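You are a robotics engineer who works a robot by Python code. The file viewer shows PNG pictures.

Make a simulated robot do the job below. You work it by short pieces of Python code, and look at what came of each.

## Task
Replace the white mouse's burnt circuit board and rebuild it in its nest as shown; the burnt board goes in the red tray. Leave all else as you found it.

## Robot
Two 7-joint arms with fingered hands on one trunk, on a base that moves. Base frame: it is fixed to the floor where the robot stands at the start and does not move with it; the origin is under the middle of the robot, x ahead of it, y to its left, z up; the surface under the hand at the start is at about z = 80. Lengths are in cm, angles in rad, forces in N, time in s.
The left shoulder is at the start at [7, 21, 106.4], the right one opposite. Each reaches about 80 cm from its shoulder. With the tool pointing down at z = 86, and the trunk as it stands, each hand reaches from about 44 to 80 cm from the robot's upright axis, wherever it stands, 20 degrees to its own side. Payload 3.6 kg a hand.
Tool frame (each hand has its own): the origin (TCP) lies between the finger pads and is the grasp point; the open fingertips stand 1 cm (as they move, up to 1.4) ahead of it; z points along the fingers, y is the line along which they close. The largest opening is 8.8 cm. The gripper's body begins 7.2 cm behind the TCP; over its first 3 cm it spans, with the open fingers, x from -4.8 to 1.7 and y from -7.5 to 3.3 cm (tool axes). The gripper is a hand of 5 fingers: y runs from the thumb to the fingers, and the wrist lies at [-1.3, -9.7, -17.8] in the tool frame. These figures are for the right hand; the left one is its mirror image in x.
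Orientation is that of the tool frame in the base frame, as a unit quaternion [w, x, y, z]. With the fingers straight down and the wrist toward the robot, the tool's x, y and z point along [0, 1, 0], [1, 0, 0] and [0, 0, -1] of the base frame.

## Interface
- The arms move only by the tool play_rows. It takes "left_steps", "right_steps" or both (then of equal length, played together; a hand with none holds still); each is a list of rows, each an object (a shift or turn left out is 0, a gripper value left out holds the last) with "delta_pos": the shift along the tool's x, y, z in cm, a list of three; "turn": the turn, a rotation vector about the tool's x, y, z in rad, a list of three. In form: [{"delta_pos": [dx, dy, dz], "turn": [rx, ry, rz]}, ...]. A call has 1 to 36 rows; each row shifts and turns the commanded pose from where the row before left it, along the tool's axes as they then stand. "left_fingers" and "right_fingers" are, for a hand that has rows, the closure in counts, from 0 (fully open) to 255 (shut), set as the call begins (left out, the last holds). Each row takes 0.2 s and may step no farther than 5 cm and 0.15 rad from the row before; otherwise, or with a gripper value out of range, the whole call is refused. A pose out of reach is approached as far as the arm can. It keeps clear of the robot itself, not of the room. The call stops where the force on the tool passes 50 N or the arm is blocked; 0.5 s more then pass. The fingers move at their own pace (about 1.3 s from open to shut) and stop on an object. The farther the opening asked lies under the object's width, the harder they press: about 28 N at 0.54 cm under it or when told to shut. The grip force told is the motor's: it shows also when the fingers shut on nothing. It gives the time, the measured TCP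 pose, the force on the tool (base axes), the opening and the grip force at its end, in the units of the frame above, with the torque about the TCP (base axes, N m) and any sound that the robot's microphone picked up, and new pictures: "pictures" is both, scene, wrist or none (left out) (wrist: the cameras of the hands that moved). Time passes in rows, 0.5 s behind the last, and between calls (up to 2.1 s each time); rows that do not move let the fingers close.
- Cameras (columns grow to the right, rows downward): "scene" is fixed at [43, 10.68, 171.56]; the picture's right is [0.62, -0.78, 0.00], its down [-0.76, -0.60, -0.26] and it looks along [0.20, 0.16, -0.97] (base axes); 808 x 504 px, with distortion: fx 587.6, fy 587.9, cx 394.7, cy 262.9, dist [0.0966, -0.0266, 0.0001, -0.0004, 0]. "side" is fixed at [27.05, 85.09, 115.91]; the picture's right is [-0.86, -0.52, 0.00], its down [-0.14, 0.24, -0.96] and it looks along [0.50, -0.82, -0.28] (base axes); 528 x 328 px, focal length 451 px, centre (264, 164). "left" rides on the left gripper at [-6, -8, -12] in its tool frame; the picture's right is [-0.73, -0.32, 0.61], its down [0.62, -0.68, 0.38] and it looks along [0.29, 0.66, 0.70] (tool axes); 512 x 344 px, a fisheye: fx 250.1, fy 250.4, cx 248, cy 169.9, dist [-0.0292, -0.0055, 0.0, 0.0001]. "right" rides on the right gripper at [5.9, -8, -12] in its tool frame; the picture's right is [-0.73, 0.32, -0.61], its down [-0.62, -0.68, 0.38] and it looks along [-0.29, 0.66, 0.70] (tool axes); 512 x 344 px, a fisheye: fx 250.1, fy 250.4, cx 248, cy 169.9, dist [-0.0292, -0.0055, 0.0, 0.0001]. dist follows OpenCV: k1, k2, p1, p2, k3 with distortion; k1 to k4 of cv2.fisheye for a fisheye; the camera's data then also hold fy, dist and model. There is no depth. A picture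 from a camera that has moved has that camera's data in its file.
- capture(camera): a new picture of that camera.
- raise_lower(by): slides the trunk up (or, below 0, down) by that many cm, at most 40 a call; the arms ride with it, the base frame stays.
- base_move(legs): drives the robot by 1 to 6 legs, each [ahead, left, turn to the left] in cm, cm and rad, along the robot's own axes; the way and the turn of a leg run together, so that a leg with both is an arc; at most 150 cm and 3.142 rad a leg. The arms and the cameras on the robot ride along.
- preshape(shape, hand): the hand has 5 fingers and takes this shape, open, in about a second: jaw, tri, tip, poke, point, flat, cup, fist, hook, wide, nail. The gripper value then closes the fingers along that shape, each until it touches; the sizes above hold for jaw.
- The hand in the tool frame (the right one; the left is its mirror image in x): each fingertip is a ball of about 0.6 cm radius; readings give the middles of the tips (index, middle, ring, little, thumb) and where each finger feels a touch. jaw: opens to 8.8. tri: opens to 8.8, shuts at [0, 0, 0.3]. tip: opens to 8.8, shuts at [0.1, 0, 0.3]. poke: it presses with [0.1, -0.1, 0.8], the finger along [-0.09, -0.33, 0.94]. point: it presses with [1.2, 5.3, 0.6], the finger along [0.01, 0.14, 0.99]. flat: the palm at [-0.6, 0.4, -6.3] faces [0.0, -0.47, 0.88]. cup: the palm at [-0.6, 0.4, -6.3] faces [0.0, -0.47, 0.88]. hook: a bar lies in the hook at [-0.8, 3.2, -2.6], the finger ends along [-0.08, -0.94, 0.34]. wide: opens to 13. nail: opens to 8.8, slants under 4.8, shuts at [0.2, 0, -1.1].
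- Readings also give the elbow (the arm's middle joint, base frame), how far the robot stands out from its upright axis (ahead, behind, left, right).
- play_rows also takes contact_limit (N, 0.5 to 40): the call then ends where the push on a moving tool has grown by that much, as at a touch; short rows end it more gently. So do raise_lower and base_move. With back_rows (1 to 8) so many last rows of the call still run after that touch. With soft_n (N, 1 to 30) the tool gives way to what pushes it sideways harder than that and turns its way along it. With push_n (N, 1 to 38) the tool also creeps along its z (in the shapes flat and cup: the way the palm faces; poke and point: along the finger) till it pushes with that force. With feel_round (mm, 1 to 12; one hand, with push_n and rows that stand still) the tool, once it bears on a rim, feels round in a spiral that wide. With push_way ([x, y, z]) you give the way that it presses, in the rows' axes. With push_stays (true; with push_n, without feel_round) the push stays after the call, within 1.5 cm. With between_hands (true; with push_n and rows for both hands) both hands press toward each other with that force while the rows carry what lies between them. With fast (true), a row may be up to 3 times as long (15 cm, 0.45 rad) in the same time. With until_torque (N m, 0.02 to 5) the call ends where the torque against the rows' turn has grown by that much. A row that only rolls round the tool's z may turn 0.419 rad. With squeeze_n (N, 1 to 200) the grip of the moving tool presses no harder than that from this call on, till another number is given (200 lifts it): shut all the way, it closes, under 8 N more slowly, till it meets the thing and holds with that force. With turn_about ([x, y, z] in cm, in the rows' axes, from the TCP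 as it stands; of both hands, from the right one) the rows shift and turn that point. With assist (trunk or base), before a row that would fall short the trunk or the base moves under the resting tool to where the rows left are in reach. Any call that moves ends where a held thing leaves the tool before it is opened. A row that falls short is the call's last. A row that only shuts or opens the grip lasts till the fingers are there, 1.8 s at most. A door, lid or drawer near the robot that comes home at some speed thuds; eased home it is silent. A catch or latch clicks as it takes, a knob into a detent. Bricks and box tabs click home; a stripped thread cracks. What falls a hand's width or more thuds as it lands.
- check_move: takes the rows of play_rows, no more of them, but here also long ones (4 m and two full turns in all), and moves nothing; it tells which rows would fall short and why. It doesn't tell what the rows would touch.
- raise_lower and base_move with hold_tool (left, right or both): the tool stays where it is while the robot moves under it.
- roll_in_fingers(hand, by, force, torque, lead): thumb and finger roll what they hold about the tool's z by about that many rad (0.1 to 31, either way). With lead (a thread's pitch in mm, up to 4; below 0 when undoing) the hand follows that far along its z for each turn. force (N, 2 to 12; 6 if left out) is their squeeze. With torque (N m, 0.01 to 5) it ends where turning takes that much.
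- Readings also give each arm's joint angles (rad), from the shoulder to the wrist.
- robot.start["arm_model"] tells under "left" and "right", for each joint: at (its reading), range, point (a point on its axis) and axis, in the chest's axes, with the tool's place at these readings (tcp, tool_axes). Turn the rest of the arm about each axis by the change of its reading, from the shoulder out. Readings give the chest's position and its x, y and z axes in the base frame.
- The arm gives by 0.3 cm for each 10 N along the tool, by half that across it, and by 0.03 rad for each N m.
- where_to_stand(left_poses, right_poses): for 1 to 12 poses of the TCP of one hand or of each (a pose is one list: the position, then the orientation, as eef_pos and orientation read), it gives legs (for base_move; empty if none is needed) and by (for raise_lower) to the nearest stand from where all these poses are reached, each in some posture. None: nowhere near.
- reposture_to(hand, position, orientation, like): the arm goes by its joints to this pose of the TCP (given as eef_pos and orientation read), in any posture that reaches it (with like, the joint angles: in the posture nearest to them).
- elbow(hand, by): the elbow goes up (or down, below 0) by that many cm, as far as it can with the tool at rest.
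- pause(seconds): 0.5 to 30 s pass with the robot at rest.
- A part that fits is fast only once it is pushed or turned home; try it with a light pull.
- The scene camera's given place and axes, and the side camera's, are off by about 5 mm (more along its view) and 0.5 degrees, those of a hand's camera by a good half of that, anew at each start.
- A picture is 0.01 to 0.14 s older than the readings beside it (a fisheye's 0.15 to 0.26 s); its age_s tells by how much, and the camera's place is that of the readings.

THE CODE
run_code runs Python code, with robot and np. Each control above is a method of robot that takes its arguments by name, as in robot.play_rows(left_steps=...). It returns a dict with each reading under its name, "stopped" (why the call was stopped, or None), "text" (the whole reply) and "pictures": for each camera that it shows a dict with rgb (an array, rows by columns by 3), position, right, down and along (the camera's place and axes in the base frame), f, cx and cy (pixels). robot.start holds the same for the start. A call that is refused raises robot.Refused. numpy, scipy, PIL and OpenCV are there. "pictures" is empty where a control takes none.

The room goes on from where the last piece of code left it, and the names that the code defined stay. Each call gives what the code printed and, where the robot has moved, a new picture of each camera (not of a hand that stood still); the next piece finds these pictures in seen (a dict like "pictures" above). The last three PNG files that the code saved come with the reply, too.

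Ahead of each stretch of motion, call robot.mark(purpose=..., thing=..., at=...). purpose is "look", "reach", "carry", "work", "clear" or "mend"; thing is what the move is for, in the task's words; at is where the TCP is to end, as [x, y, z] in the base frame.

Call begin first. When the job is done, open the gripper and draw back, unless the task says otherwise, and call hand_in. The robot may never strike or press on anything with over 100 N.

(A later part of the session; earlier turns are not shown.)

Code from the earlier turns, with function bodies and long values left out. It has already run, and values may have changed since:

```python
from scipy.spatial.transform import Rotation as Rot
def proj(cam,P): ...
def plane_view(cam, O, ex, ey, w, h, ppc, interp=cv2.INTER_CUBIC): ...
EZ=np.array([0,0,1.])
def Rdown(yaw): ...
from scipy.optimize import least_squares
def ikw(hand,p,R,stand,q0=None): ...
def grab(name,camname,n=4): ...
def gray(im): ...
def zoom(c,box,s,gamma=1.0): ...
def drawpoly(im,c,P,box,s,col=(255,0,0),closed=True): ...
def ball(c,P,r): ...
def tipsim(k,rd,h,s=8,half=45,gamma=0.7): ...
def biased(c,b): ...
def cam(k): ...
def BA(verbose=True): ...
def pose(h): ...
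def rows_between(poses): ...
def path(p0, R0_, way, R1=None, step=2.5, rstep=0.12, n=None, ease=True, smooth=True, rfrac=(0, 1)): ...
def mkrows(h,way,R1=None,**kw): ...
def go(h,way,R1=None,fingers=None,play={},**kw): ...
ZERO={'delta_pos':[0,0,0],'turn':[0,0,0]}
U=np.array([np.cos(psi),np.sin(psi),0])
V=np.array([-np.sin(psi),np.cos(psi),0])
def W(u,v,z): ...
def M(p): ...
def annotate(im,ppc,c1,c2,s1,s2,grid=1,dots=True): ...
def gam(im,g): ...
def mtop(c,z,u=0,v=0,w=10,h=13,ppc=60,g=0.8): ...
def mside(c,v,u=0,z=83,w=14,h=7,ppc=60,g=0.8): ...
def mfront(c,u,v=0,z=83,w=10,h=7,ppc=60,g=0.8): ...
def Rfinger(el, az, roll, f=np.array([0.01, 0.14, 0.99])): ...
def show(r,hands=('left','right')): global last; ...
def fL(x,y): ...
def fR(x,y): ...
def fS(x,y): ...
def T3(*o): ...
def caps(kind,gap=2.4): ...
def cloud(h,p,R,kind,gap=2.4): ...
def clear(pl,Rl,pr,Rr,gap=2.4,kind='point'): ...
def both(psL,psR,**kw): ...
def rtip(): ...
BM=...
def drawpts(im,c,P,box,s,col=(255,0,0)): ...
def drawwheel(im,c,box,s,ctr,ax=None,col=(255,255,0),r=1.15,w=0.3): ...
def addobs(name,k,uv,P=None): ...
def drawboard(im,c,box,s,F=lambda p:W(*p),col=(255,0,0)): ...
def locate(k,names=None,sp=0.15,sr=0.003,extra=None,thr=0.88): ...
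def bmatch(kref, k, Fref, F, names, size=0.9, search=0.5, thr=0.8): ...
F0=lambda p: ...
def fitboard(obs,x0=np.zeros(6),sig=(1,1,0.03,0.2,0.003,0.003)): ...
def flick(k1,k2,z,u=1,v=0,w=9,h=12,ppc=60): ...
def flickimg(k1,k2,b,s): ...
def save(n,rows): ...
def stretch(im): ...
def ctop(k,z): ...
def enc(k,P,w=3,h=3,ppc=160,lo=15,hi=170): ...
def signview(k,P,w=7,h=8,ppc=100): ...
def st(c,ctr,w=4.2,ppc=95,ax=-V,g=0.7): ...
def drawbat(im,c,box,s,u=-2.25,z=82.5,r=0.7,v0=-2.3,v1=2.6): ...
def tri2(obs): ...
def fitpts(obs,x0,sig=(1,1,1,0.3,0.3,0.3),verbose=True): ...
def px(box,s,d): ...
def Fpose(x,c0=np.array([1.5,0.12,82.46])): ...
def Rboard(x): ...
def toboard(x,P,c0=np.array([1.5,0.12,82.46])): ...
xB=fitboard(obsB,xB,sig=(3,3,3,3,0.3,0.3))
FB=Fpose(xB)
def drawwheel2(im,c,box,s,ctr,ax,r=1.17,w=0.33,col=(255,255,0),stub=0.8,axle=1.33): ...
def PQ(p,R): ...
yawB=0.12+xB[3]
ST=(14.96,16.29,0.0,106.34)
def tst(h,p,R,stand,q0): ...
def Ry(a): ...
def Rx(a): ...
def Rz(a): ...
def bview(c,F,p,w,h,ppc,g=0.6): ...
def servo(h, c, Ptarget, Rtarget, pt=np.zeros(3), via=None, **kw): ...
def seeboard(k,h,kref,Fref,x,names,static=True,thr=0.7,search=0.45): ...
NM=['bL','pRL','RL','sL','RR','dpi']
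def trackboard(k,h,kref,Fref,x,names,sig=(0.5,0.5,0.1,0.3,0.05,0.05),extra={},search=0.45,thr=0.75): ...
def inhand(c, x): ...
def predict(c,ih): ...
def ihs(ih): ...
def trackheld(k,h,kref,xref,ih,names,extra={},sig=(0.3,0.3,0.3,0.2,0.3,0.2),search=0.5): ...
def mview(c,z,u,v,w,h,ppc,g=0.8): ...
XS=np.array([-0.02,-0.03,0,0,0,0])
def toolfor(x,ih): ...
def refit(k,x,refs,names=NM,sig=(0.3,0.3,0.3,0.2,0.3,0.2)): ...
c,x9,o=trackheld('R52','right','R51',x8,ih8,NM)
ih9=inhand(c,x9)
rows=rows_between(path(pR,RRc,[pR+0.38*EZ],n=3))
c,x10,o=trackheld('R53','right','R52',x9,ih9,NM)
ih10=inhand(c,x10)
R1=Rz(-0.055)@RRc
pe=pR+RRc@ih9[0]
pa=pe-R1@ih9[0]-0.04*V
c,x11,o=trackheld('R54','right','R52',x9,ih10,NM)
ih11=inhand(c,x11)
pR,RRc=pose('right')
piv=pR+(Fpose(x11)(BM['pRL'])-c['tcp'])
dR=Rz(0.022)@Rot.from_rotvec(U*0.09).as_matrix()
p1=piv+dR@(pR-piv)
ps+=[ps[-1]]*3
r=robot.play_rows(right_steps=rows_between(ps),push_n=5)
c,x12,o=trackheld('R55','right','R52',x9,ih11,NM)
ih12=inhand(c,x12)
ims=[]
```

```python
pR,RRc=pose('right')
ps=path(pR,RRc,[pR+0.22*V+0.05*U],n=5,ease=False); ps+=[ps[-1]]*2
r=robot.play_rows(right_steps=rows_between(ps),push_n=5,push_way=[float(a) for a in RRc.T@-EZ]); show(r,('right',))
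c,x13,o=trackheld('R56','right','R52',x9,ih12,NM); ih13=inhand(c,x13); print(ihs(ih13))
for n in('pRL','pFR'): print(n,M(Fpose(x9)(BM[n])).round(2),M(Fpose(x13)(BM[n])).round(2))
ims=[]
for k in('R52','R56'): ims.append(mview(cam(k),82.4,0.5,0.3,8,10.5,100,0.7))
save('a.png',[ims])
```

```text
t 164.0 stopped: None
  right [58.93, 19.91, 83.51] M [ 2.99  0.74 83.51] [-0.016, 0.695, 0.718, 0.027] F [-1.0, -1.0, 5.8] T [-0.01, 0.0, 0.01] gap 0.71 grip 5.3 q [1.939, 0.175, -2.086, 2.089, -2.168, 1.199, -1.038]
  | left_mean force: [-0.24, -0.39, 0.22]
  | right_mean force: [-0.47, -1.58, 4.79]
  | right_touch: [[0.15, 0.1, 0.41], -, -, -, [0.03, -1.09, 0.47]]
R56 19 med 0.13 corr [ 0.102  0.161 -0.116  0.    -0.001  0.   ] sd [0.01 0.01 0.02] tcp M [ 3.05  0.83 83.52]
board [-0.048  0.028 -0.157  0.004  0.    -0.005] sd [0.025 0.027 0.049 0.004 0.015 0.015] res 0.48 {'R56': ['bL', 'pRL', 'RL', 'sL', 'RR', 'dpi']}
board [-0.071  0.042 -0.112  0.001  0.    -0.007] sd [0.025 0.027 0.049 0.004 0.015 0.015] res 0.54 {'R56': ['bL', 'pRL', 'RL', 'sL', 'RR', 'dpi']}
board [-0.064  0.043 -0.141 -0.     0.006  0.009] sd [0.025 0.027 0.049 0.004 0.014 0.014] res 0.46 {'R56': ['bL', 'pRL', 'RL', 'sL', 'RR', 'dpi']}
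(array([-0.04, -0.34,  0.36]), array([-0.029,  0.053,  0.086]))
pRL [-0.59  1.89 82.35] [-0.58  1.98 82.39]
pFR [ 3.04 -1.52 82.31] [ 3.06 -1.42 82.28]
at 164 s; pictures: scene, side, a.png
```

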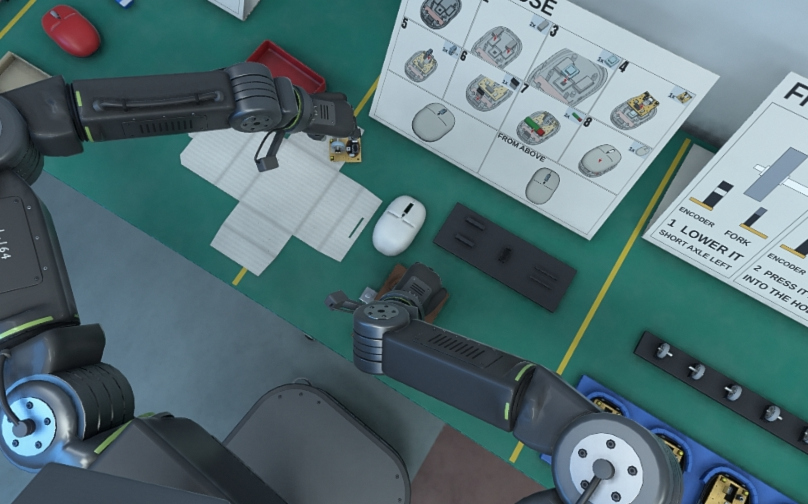

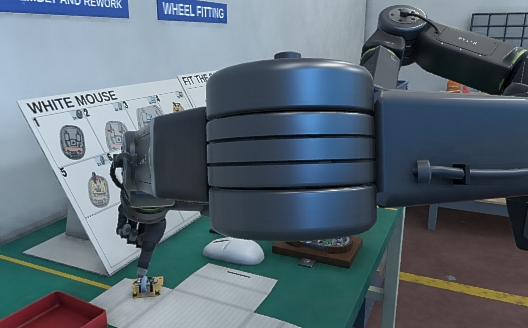

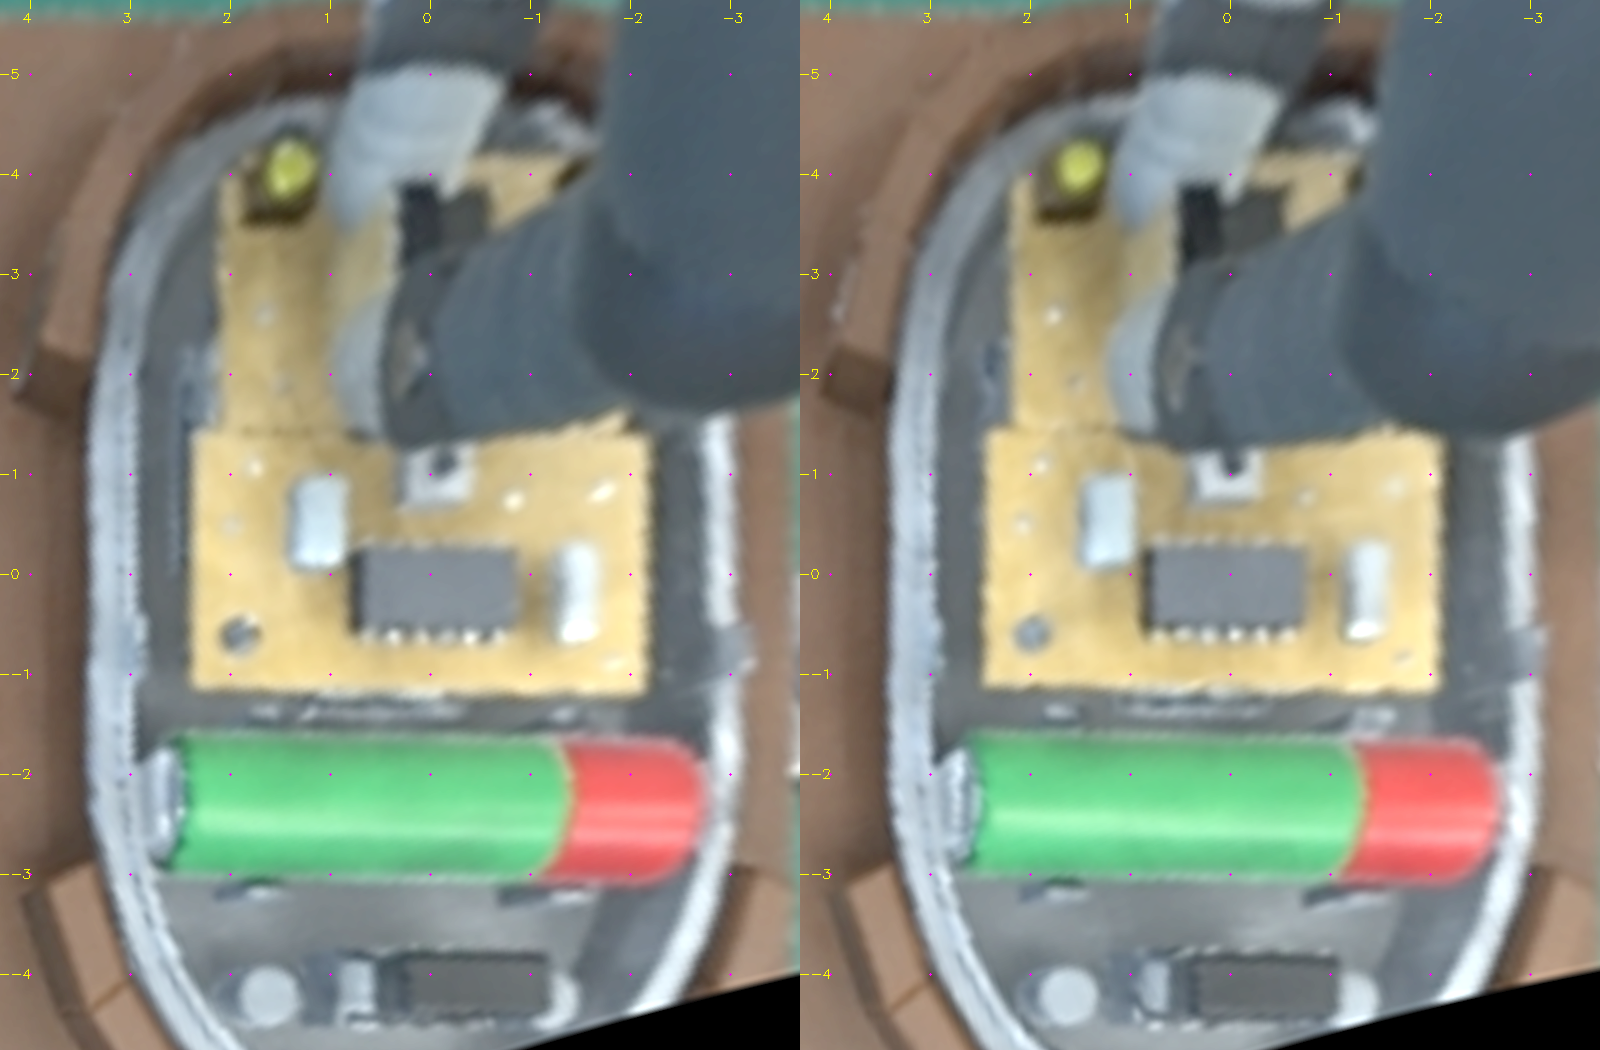

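```python
RB2=Rdown(0.12-np.pi)@Ry(0.25); pB2=W(2.6,-0.2,83.9)
cR=cam('R56'); Rt=cR['Rt']; ct=Rt.T@(cR['position']-cR['tcp']); ax={k:Rt.T@cR[k] for k in('right','down','along')}
def simcam(p,R):
    c2=dict(cR); c2['position']=p+R@ct
    for k in ax: c2[k]=R@ax[k]
    return c2
res=[]
qR=np.array(last['right_joint angles'])
for yaw in(0,0.3,0.6):
  for roll in(0,0.25,0.5):
    for pit in (0,-0.3):
      for C in[(-2,-9,95),(-4,-9,94),(0,-10,94),(-5,-8,95)]:
        R=Rdown(0.12+yaw)@Ry(roll)@Rx(pit); p=W(*C)-R@ct
        if p[2]<83.5: continue
        uv=proj(simcam(p,R),W(2.8,-0.5,83.2))[0]
        q,err,mg,P=ikw('right',p,R,ST,qR)
        cl=clear(pB2,RB2,p,R,kind='tip')['all'][0]
        res.append((cl,yaw,roll,pit,C,M(p).round(1),uv.round(),round(err,1),mg.min().round(2)))
for x in sorted(res,key=lambda x:-x[0])[:25]: print(x)
```

```text
(np.float64(6.4), 0, 0.25, -0.3, (-5, -8, 95), array([  5.8, -11.1,  85.1]), array([ 60., 181.]), np.float64(0.0), np.float64(0.08))
(np.float64(6.3), 0, 0, -0.3, (-5, -8, 95), array([  5.8, -13.5,  86.2]), array([ 32., 132.]), np.float64(0.0), np.float64(0.19))
(np.float64(6.3), 0.3, 0.25, -0.3, (-4, -9, 94), array([ 7.2, -8.8, 84.1]), array([ 88., 168.]), np.float64(0.0), np.float64(0.24))
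(np.float64(6.2), 0, 0.5, -0.3, (-4, -9, 94), array([ 6.8, -9.6, 83.6]), array([ 75., 216.]), np.float64(0.0), np.float64(0.04))
(np.float64(6.2), 0.3, 0, -0.3, (-4, -9, 94), array([  7.9, -11.1,  85.2]), array([ 61., 125.]), np.float64(0.0), np.float64(0.2))
(np.float64(6.1), 0, 0.25, -0.3, (-4, -9, 94), array([  6.8, -12.1,  84.1]), array([ 38., 170.]), np.float64(0.0), np.float64(0.06))
(np.float64(6.0), 0, 0, -0.3, (-4, -9, 94), array([  6.8, -14.5,  85.2]), array([ 13., 117.]), np.float64(0.0), np.float64(0.16))
(np.float64(5.9), 0.3, 0, -0.3, (-5, -8, 95), array([  6.9, -10.1,  86.2]), array([ 77., 144.]), np.float64(0.0), np.float64(0.21))
(np.float64(5.5), 0, 0.5, -0.3, (-2, -9, 95), array([ 8.8, -9.6, 84.6]), array([ 61., 250.]), np.float64(0.0), np.float64(0.08))
(np.float64(5.5), 0.3, 0.25, -0.3, (-2, -9, 95), array([ 9.2, -8.8, 85.1]), array([ 63., 194.]), np.float64(0.0), np.float64(0.29))
(np.float64(5.5), 0.3, 0.5, -0.3, (0, -10, 94), array([10.5, -7.4, 83.6]), array([ 66., 233.]), np.float64(0.0), np.float64(0.39))
(np.float64(5.5), 0.6, 0, -0.3, (0, -10, 94), array([12. , -8.4, 85.2]), array([ 44., 134.]), np.float64(0.0), np.float64(0.48))
(np.float64(5.5), 0.6, 0.25, -0.3, (0, -10, 94), array([10.7, -6.5, 84.1]), array([ 73., 180.]), np.float64(0.0), np.float64(0.6))
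(np.float64(5.4), 0, 0.25, -0.3, (-2, -9, 95), array([  8.8, -12.1,  85.1]), array([ 20., 203.]), np.float64(0.0), np.float64(0.12))
(np.float64(5.4), 0, 0.5, -0.3, (0, -10, 94), array([ 10.8, -10.6,  83.6]), array([ 26., 258.]), np.float64(0.0), np.float64(0.11))
(np.float64(5.4), 0.3, 0, -0.3, (-2, -9, 95), array([  9.9, -11.1,  86.2]), array([ 31., 146.]), np.float64(0.0), np.float64(0.26))
(np.float64(5.4), 0.3, 0.25, -0.3, (0, -10, 94), array([11.2, -9.8, 84.1]), array([ 27., 186.]), np.float64(0.0), np.float64(0.32))
(np.float64(5.3), 0, 0, -0.3, (-2, -9, 95), array([  8.8, -14.5,  86.2]), array([-11., 147.]), np.float64(0.0), np.float64(0.21))
(np.float64(5.3), 0, 0.25, -0.3, (0, -10, 94), array([ 10.8, -13.1,  84.1]), array([-15., 204.]), np.float64(0.0), np.float64(0.12))
(np.float64(5.3), 0, 0.5, -0.3, (-5, -8, 95), array([ 5.8, -8.6, 84.6]), array([ 99., 222.]), np.float64(0.0), np.float64(0.02))
(np.float64(5.3), 0.3, 0, -0.3, (0, -10, 94), array([ 11.9, -12.1,  85.2]), array([ -1., 131.]), np.float64(0.0), np.float64(0.27))
(np.float64(5.2), 0, 0, -0.3, (0, -10, 94), array([ 10.8, -15.5,  85.2]), array([-44., 143.]), np.float64(0.0), np.float64(0.2))
(np.float64(5.1), 0.3, 0.5, -0.3, (-2, -9, 95), array([ 8.5, -6.4, 84.6]), array([104., 234.]), np.float64(0.0), np.float64(0.35))
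(np.float64(5.0), 0.3, 0.25, -0.3, (-5, -8, 95), array([ 6.2, -7.8, 85.1]), array([109., 184.]), np.float64(0.0), np.float64(0.23))
(np.float64(4.7), 0.3, 0.5, -0.3, (-4, -9, 94), array([ 6.5, -6.4, 83.6]), array([125., 205.]), np.float64(0.0), np.float64(0.31))
at 164 s; pictures: none, as the robot has not moved
```

```python
pR,RRc=pose('right')
robot.mark(purpose='work',thing='new circuit board (press home)',at=[float(a) for a in pR])
r=robot.play_rows(right_steps=[dict(ZERO)]*5,push_n=15,push_way=[float(a) for a in RRc.T@-EZ]); show(r,('right',))
RWAIT=Rdown(0.42)@Ry(0.25)@Rx(-0.3); PWAIT=W(6.5,-8.5,85.0)
robot.mark(purpose='clear',thing='new circuit board',at=[float(a) for a in PWAIT])
pR,RRc=pose('right')
ps=path(pR,RRc,[pR+0.55*EZ],n=3,ease=False)
ps+=path(pR+0.55*EZ,RRc,[pR+3.0*EZ,pR+4.0*EZ-2*V+0.6*U,PWAIT+1.8*EZ+2*V,PWAIT+0.8*EZ],RWAIT,n=11,rfrac=(0.25,1))[1:]
r=robot.play_rows(right_steps=rows_between(ps),right_fingers=203); show(r,('right',))
cR=grab('R57','right',n=8); c=locate('R57'); cS=grab('S57','scene',n=8)
save('a.png',[[mview(c,82.46,1.5,0.1,7.4,8,110,0.8),mview(cam('S57'),82.46,1.5,0.1,7.4,8,110,0.8)],[zoom(c,(50,125,150,215),9,0.8),zoom(cS,(365,270,435,335),12,0.8)]])
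```

```text
t 165.2 stopped: None
  right [58.93, 19.92, 83.49] M [ 2.99  0.75 83.49] [-0.017, 0.695, 0.719, 0.029] F [-1.0, -1.5, 15.5] T [0.01, 0.15, -0.03] gap 0.71 grip 5.9 q [1.936, 0.175, -2.086, 2.086, -2.169, 1.197, -1.04]
  | left_mean force: [0.04, -0.25, 0.07]
  | right_mean force: [-0.53, -1.6, 12.54]
  | right_touch: [[0.19, 0.27, 0.73], -, -, -, [0.21, -1.31, 0.66]]
t 168.6 stopped: None
  right [63.46, 11.21, 85.22] M [ 6.45 -8.44 85.22] [-0.02, 0.553, 0.811, 0.188] F [-0.4, 0.1, -0.6] T [0.0, -0.05, 0.0] gap 2.0 grip 0.1 q [1.787, 0.792, -2.105, 2.243, -2.782, 0.766, -1.328]
R57 26 med 0.16 corr [-0.033 -0.082 -0.033 -0.001  0.002 -0.001] sd [0.01 0.01 0.02] tcp M [ 6.34 -8.58 85.31]
at 169 s; pictures: scene, right, side, a.png
```

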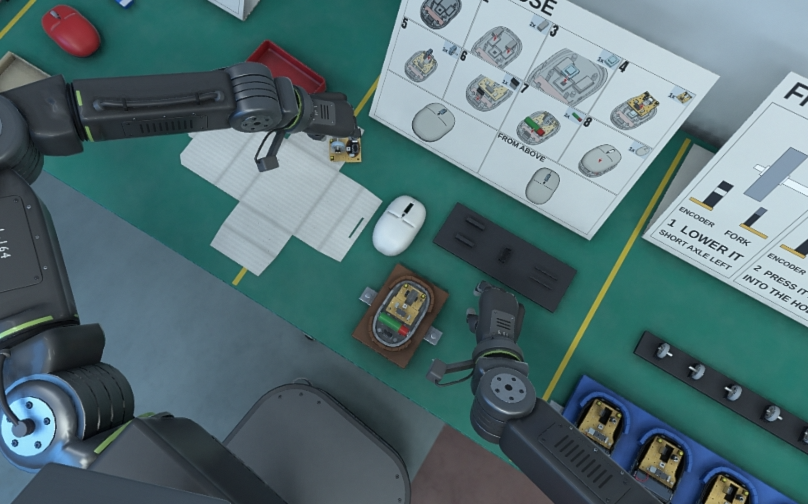

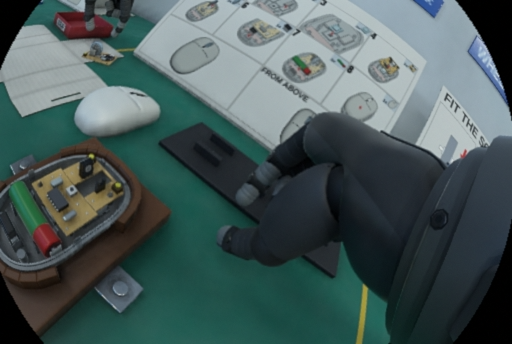

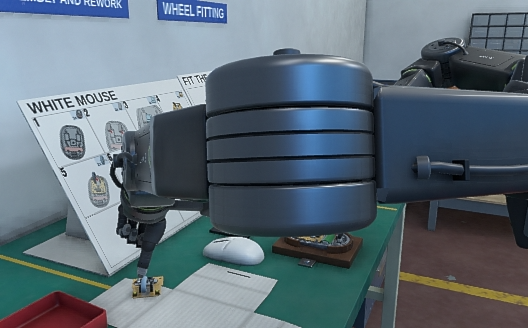

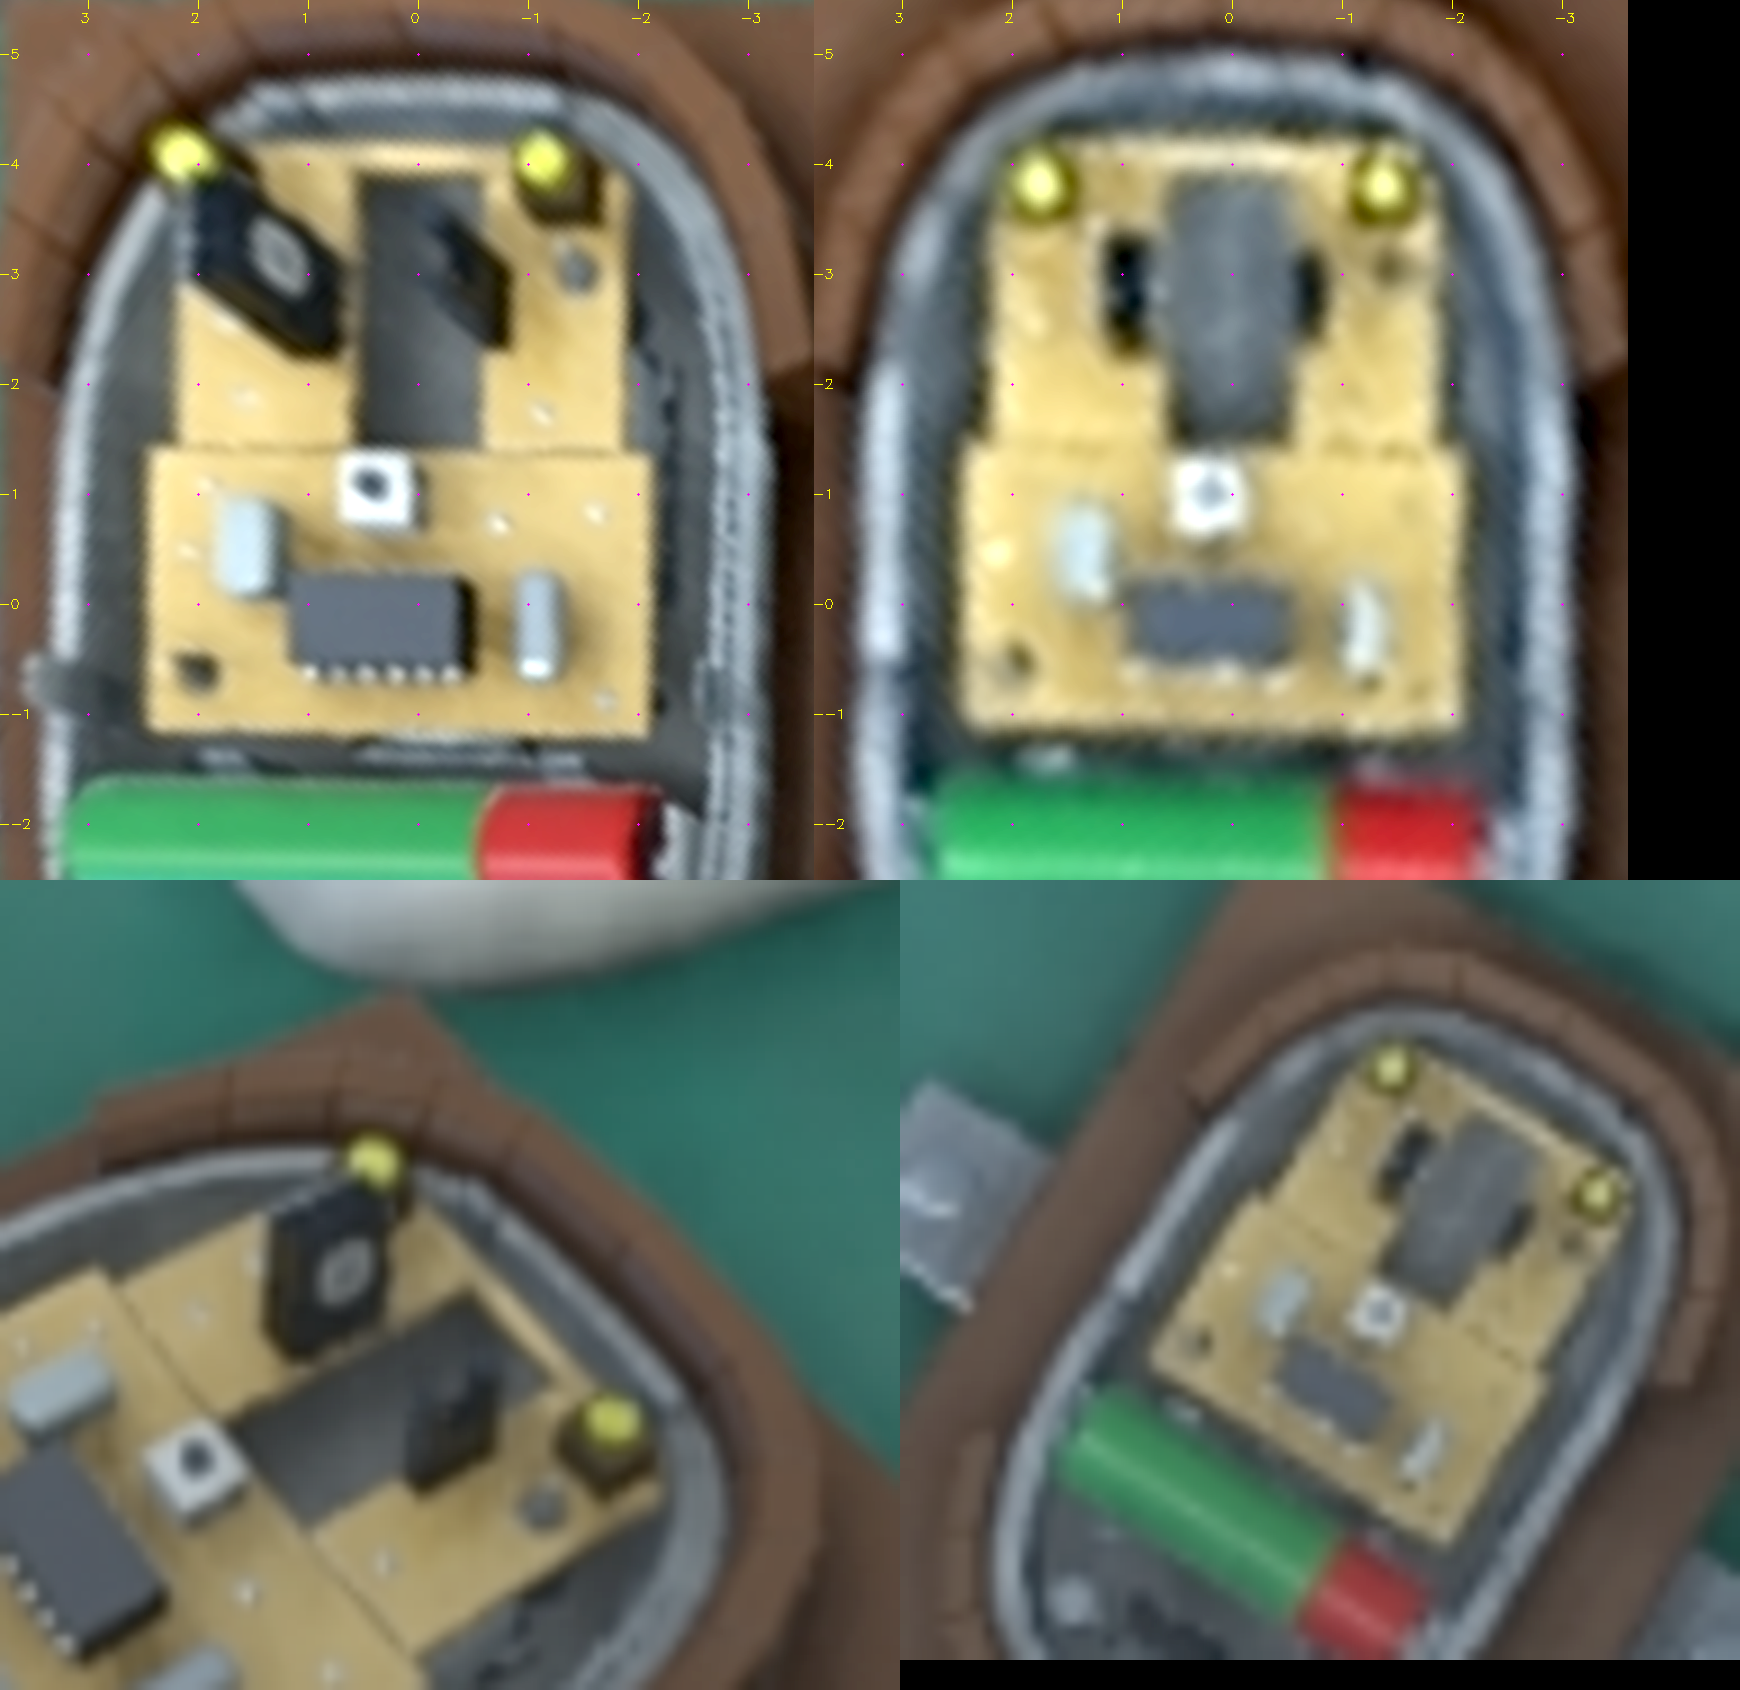

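```python
grab('R57','right',n=16); c=locate('R57')
ALL=['bR','bL','pFR','pRL','dpi','RL','RR','sL','sR']
def fromtop(k,pts,z,ctr=(1.5,0.1),wh=(7.4,8),ppc=110,x0=0):
    return {n:proj(cam(k),W(ctr[0]+(wh[1]*ppc/2-y)/ppc,ctr[1]+(wh[0]*ppc/2-(x-x0))/ppc,z))[0] for n,(x,y) in pts.items()}
oR=fromtop('R57',dict(bL=(183,155),bR=(538,161),dpi=(372,485),pRL=(195,672),pFR=(578,271),RL=(146,733),RR=(652,737),sL=(150,451),sR=(655,453)),82.46)
oS=fromtop('S57',dict(bL=(1040,182),bR=(1384,186),dpi=(1210,492),pRL=(1014,665),pFR=(1388,268),RL=(961,730),RR=(1466,733),sL=(964,448),sR=(1468,450)),82.46,x0=814)
xs=fitboard({'R57':oR,'S57':oS},XS,sig=(0.3,0.3,0.1,0.1,0.01,0.01)); FS=Fpose(xs)
for k,o in(('R57',oR),('S57',oS)): print(k,{n:(proj(cam(k),FS(BM[n]))[0]-uv).round(1).tolist() for n,uv in o.items()})
def sview(c,F,p,w,h,ppc,g=0.55):
    p=np.array(p,float); im=plane_view(c,F(p),F(p+[1,0,0])-F(p),F(p+[0,0,-1])-F(p),w,h,ppc).astype(float); lo,hi=np.percentile(im,[0.2,99.5])
    im=(np.clip((im-lo)/(hi-lo),0,1)**g*255).astype(np.uint8); return annotate(im,ppc,p[0],p[2],1,-1)
save('a.png',[[sview(c,FS,(2.8,0.63,83.1),2.6,2.6,300),sview(c,FS,(2.8,-0.82,83.1),2.6,2.6,300)],[bview(cam('S57'),FS,(2.8,0,83.2),2.6,2.6,300),bview(c,FS,(2.8,0,82.46),2.6,2.6,300)]])
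```

```text
R57 26 med 0.16 corr [-0.033 -0.082 -0.034 -0.001  0.002 -0.001] sd [0.01 0.01 0.02] tcp M [ 6.34 -8.58 85.31]
board [-0.096  0.042 -0.006 -0.001 -0.004  0.001] sd [0.011 0.014 0.022 0.003 0.005 0.006] res 0.62 {'R57': ['bL', 'bR', 'dpi', 'pRL', 'pFR', 'RL', 'RR', 'sL', 'sR'], 'S57': ['bL', 'bR', 'dpi', 'pRL', 'pFR', 'RL', 'RR', 'sL', 'sR']}
R57 {'bL': [-0.1, 0.3], 'bR': [0.1, 0.1], 'dpi': [0.1, -0.3], 'pRL': [0.2, 0.1], 'pFR': [-0.5, -0.0], 'RL': [0.6, -0.1], 'RR': [0.2, 0.3], 'sL': [0.0, -0.3], 'sR': [-0.0, -0.4]}
S57 {'bL': [-0.0, 0.3], 'bR': [-0.1, 0.3], 'dpi': [-0.0, 0.2], 'pRL': [-0.2, 0.3], 'pFR': [-0.1, 0.3], 'RL': [0.1, -0.1], 'RR': [-0.1, 0.2], 'sL': [-0.1, 0.1], 'sR': [-0.1, -0.0]}
at 169 s; pictures: a.png
```

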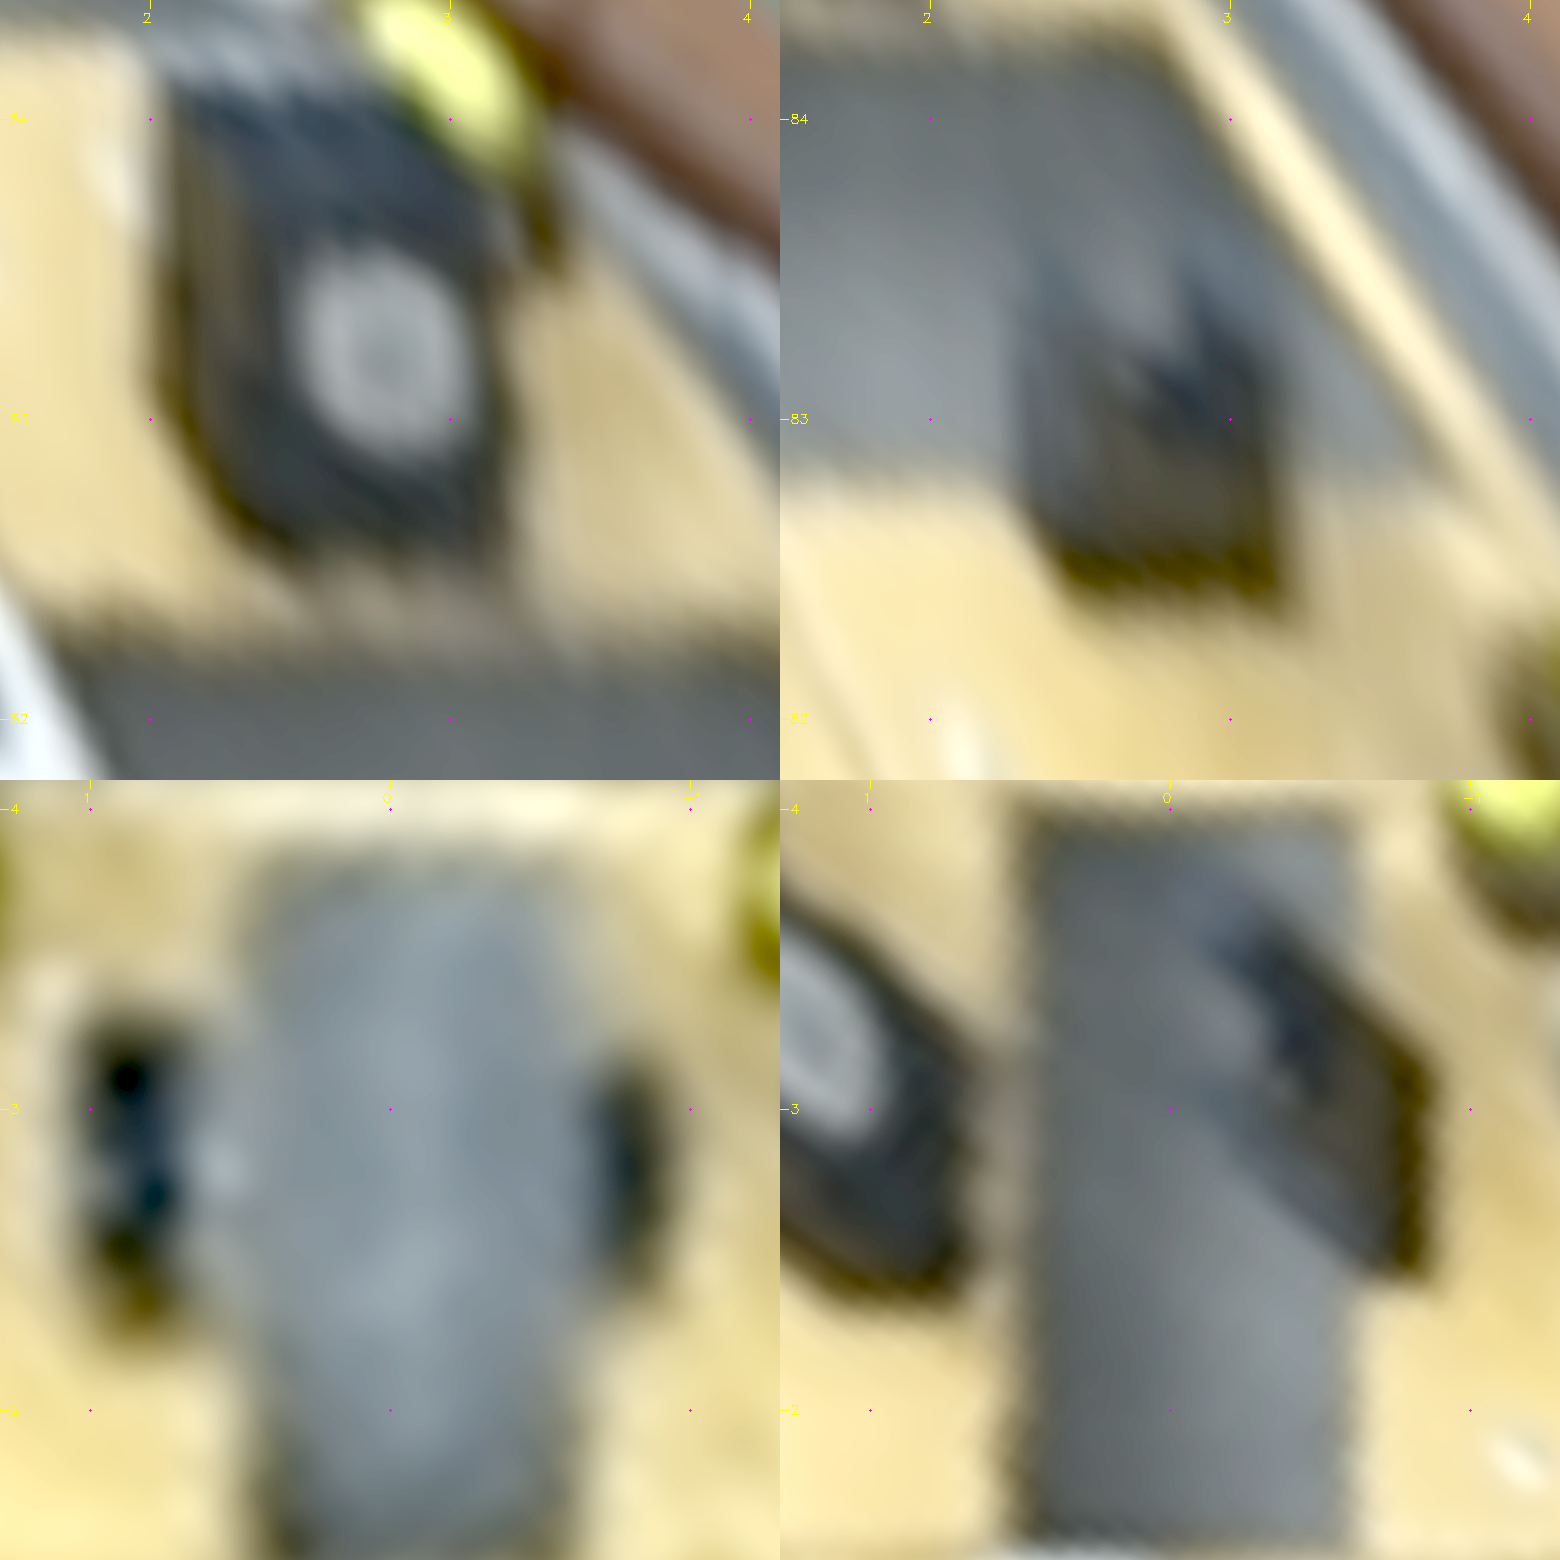

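```python
grab('L58','left',n=12); locate('L58'); grab('D58','side',n=10); grab('S58','scene',n=10)
def blue(c):
    a=c['rgb'].astype(float)+1; R_,G_,B_=a[...,0],a[...,1],a[...,2]
    return (B_-np.maximum(R_,G_*0.93))/(R_+G_+B_)*3
def vw(k,P,hw,out=560,g=0.8):
    cc=cam(k); uv=proj(cc,P)[0]; h=max(8,int(hw*cc['f']/np.linalg.norm(P-cc['position']))); box=(int(uv[0])-h,int(uv[1])-h,int(uv[0])+h,int(uv[1])+h); s=out/2/h
    return cc,box,s,zoom(cc,box,s,g)
wc=FB((2.67,-0.22,83.55)); wa=Rz(-0.05)@Rboard(xB)@V
ims=[];ims2=[]
for k in('L58','L41','D41'):
    cc,box,s_,im=vw(k,wc,2.0,600); ims2.append(im.copy()); drawwheel2(im,cc,box,s_,wc,wa); ims.append(im); print(k,box,s_)
save('a.png',[ims,ims2])
```

```text
L58 15 med 0.10 corr [ 0.041 -0.034  0.09  -0.001 -0.001  0.002] sd [0.02 0.01 0.02] tcp M [18.43 23.72 84.83]
L58 (262, 200, 316, 254) 11.11111111111111
L41 (338, 180, 382, 224) 13.636363636363637
D41 (131, 271, 155, 295) 25.0
at 169 s; pictures: a.png
```

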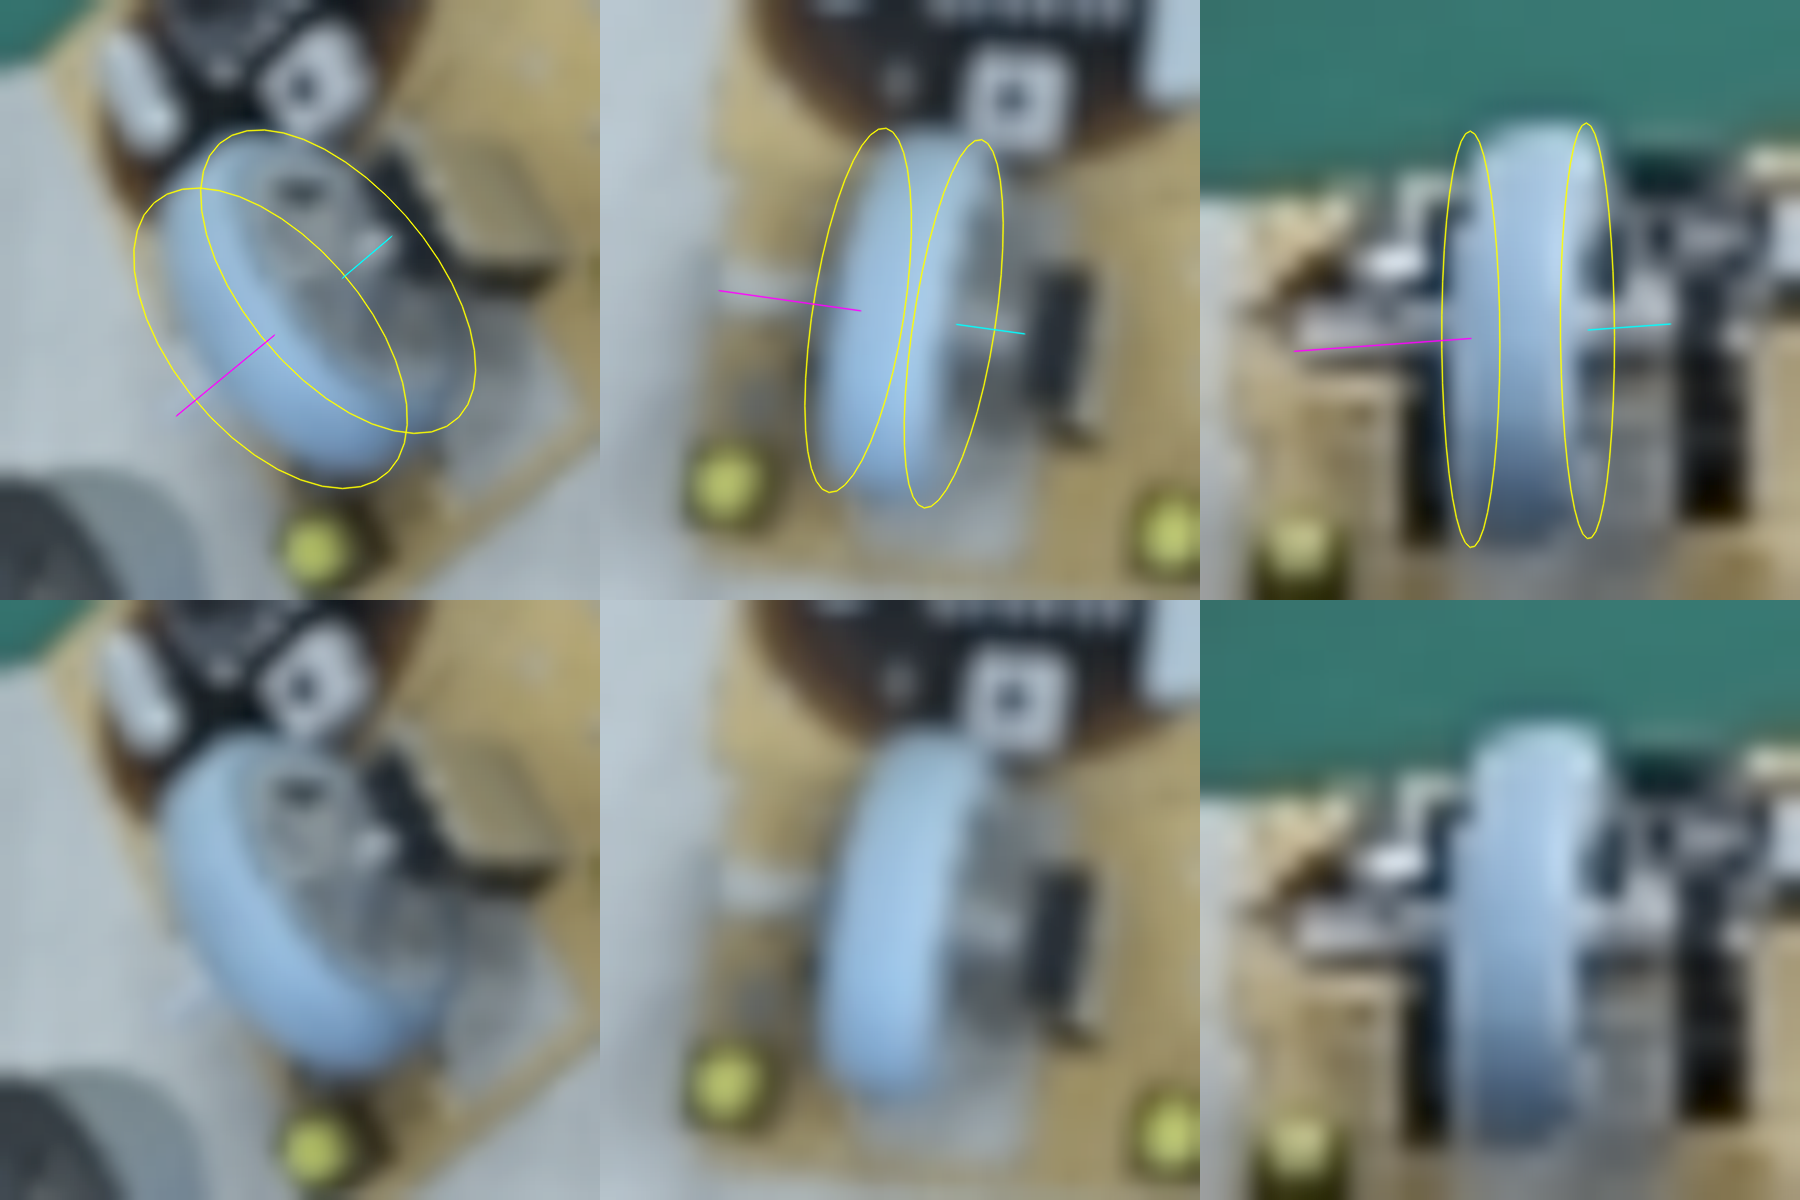

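```python
from scipy.spatial import ConvexHull
WP=dict(r=1.15,w=0.35,crown=0.13,stub=0.8,axle=1.35)
def wheelpts(ctr,ax,P=None):
    P=P or WP; a=np.cross(ax,EZ);a/=np.linalg.norm(a);b_=np.cross(a,ax);t=np.linspace(0,2*np.pi,72,endpoint=False)[:,None]
    return np.concatenate([ctr+o*P['w']*ax+(P['r']-P['crown']*o*o)*(np.cos(t)*a+np.sin(t)*b_) for o in np.linspace(-1,1,7)])
def wax(yaw,lean): return np.array([-np.sin(yaw)*np.cos(lean),np.cos(yaw)*np.cos(lean),np.sin(lean)])  # toward the stub; lean>0: stub up
def fitwheel(obs,x0,sig=(0.5,0.5,0.5,0.3,0.3),shape=False):
    x0=np.array(x0,float); keys=['r','w','crown','stub','axle']; s0=np.array([WP[k] for k in keys])
    def res(x):
        P=dict(zip(keys,x[5:])) if shape else WP; ctr=x[:3];ax=wax(x[3],x[4]); out=[]
        for k,o in obs.items():
            cc=cam(k); H=ConvexHull(proj(cc,wheelpts(ctr,ax,P))).equations
            if 'sil' in o: out+=list((np.array(o['sil'])@H[:,:2].T+H[:,2]).max(1)/0.4)
            if 'axle' in o: out+=list((proj(cc,ctr-P['axle']*ax)[0]-o['axle'])/0.4)
            if 'stub' in o: out+=list((proj(cc,ctr+P['stub']*ax)[0]-o['stub'])/0.5)
        out+=list((x[:5]-x0)/sig)
        if shape: out+=list((x[5:]-s0)/0.05)
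        return np.array(out)
    s=least_squares(res,np.r_[x0,s0] if shape else x0,loss='soft_l1',diff_step=None,x_scale=0.1); cov=np.linalg.inv(s.jac.T@s.jac)
    print('wheel',s.x.round(3),'sd',np.sqrt(np.diag(cov)).round(3),'rms',np.sqrt(np.mean(s.fun**2)).round(2)); return s.x
def zp(box,s,pts,dx=0,dy=0): 
    a=np.array(pts,float); return np.array(box[:2])+(a-[dx,dy])/s-0.5
def draww(im,cc,box,s,x,col=(255,255,0)):
    ctr=x[:3];ax=wax(x[3],x[4]); P=wheelpts(ctr,ax); H=ConvexHull(proj(cc,P)).vertices; drawpoly(im,cc,P[H],box,s,col)
    drawpoly(im,cc,[ctr-0.35*ax,ctr-WP['axle']*ax],box,s,(255,0,255),False); drawpoly(im,cc,[ctr+0.35*ax,ctr+WP['stub']*ax],box,s,(0,255,255),False)
obsW={'L58':dict(sil=zp((262,200),11.11,[(160,215),(165,275),(190,345),(235,415),(290,462),(345,478),(400,462),(445,420),(205,150),(260,128)]),stub=zp((262,200),11.11,(378,243))),
 'L41':dict(sil=zp((338,180),13.636,[(216,440),(222,350),(240,240),(275,150),(325,128),(380,150),(235,495),(280,507),(325,490)]),axle=zp((338,180),13.636,(120,290)),stub=zp((338,180),13.636,(420,325))),
 'D41':dict(sil=zp((131,271),25,[(272,160),(345,122),(400,150),(402,215),(250,400),(250,500),(305,545),(372,520),(380,400)]),axle=zp((131,271),25,(100,330)),stub=zp((131,271),25,(470,310)))}
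xw=fitwheel(obsW,np.r_[wc,yawB-0.05,0],shape=True)
print(toboard(xB,xw[:3]).round(2),xw[3]-yawB)
WP.update(dict(zip(['r','w','crown','stub','axle'],xw[5:]))); xw=xw[:5]
ims=[]
for k in('L58','L41','D41'):
    cc,box,s_,im=vw(k,wc,2.0,600); draww(im,cc,box,s_,xw); drawboard(im,cc,box,s_,FB); ims.append(im)
save('a.png',[ims])
```

```text
wheel [71.598 44.799 81.294  2.255 -0.096  1.202  0.319  0.112  0.755  1.292] sd [0.023 0.014 0.035 0.02  0.028 0.016 0.024 0.032 0.035 0.036] rms 0.95
[ 2.66 -0.24 83.54] -0.04498807878147337
at 169 s; pictures: a.png
```

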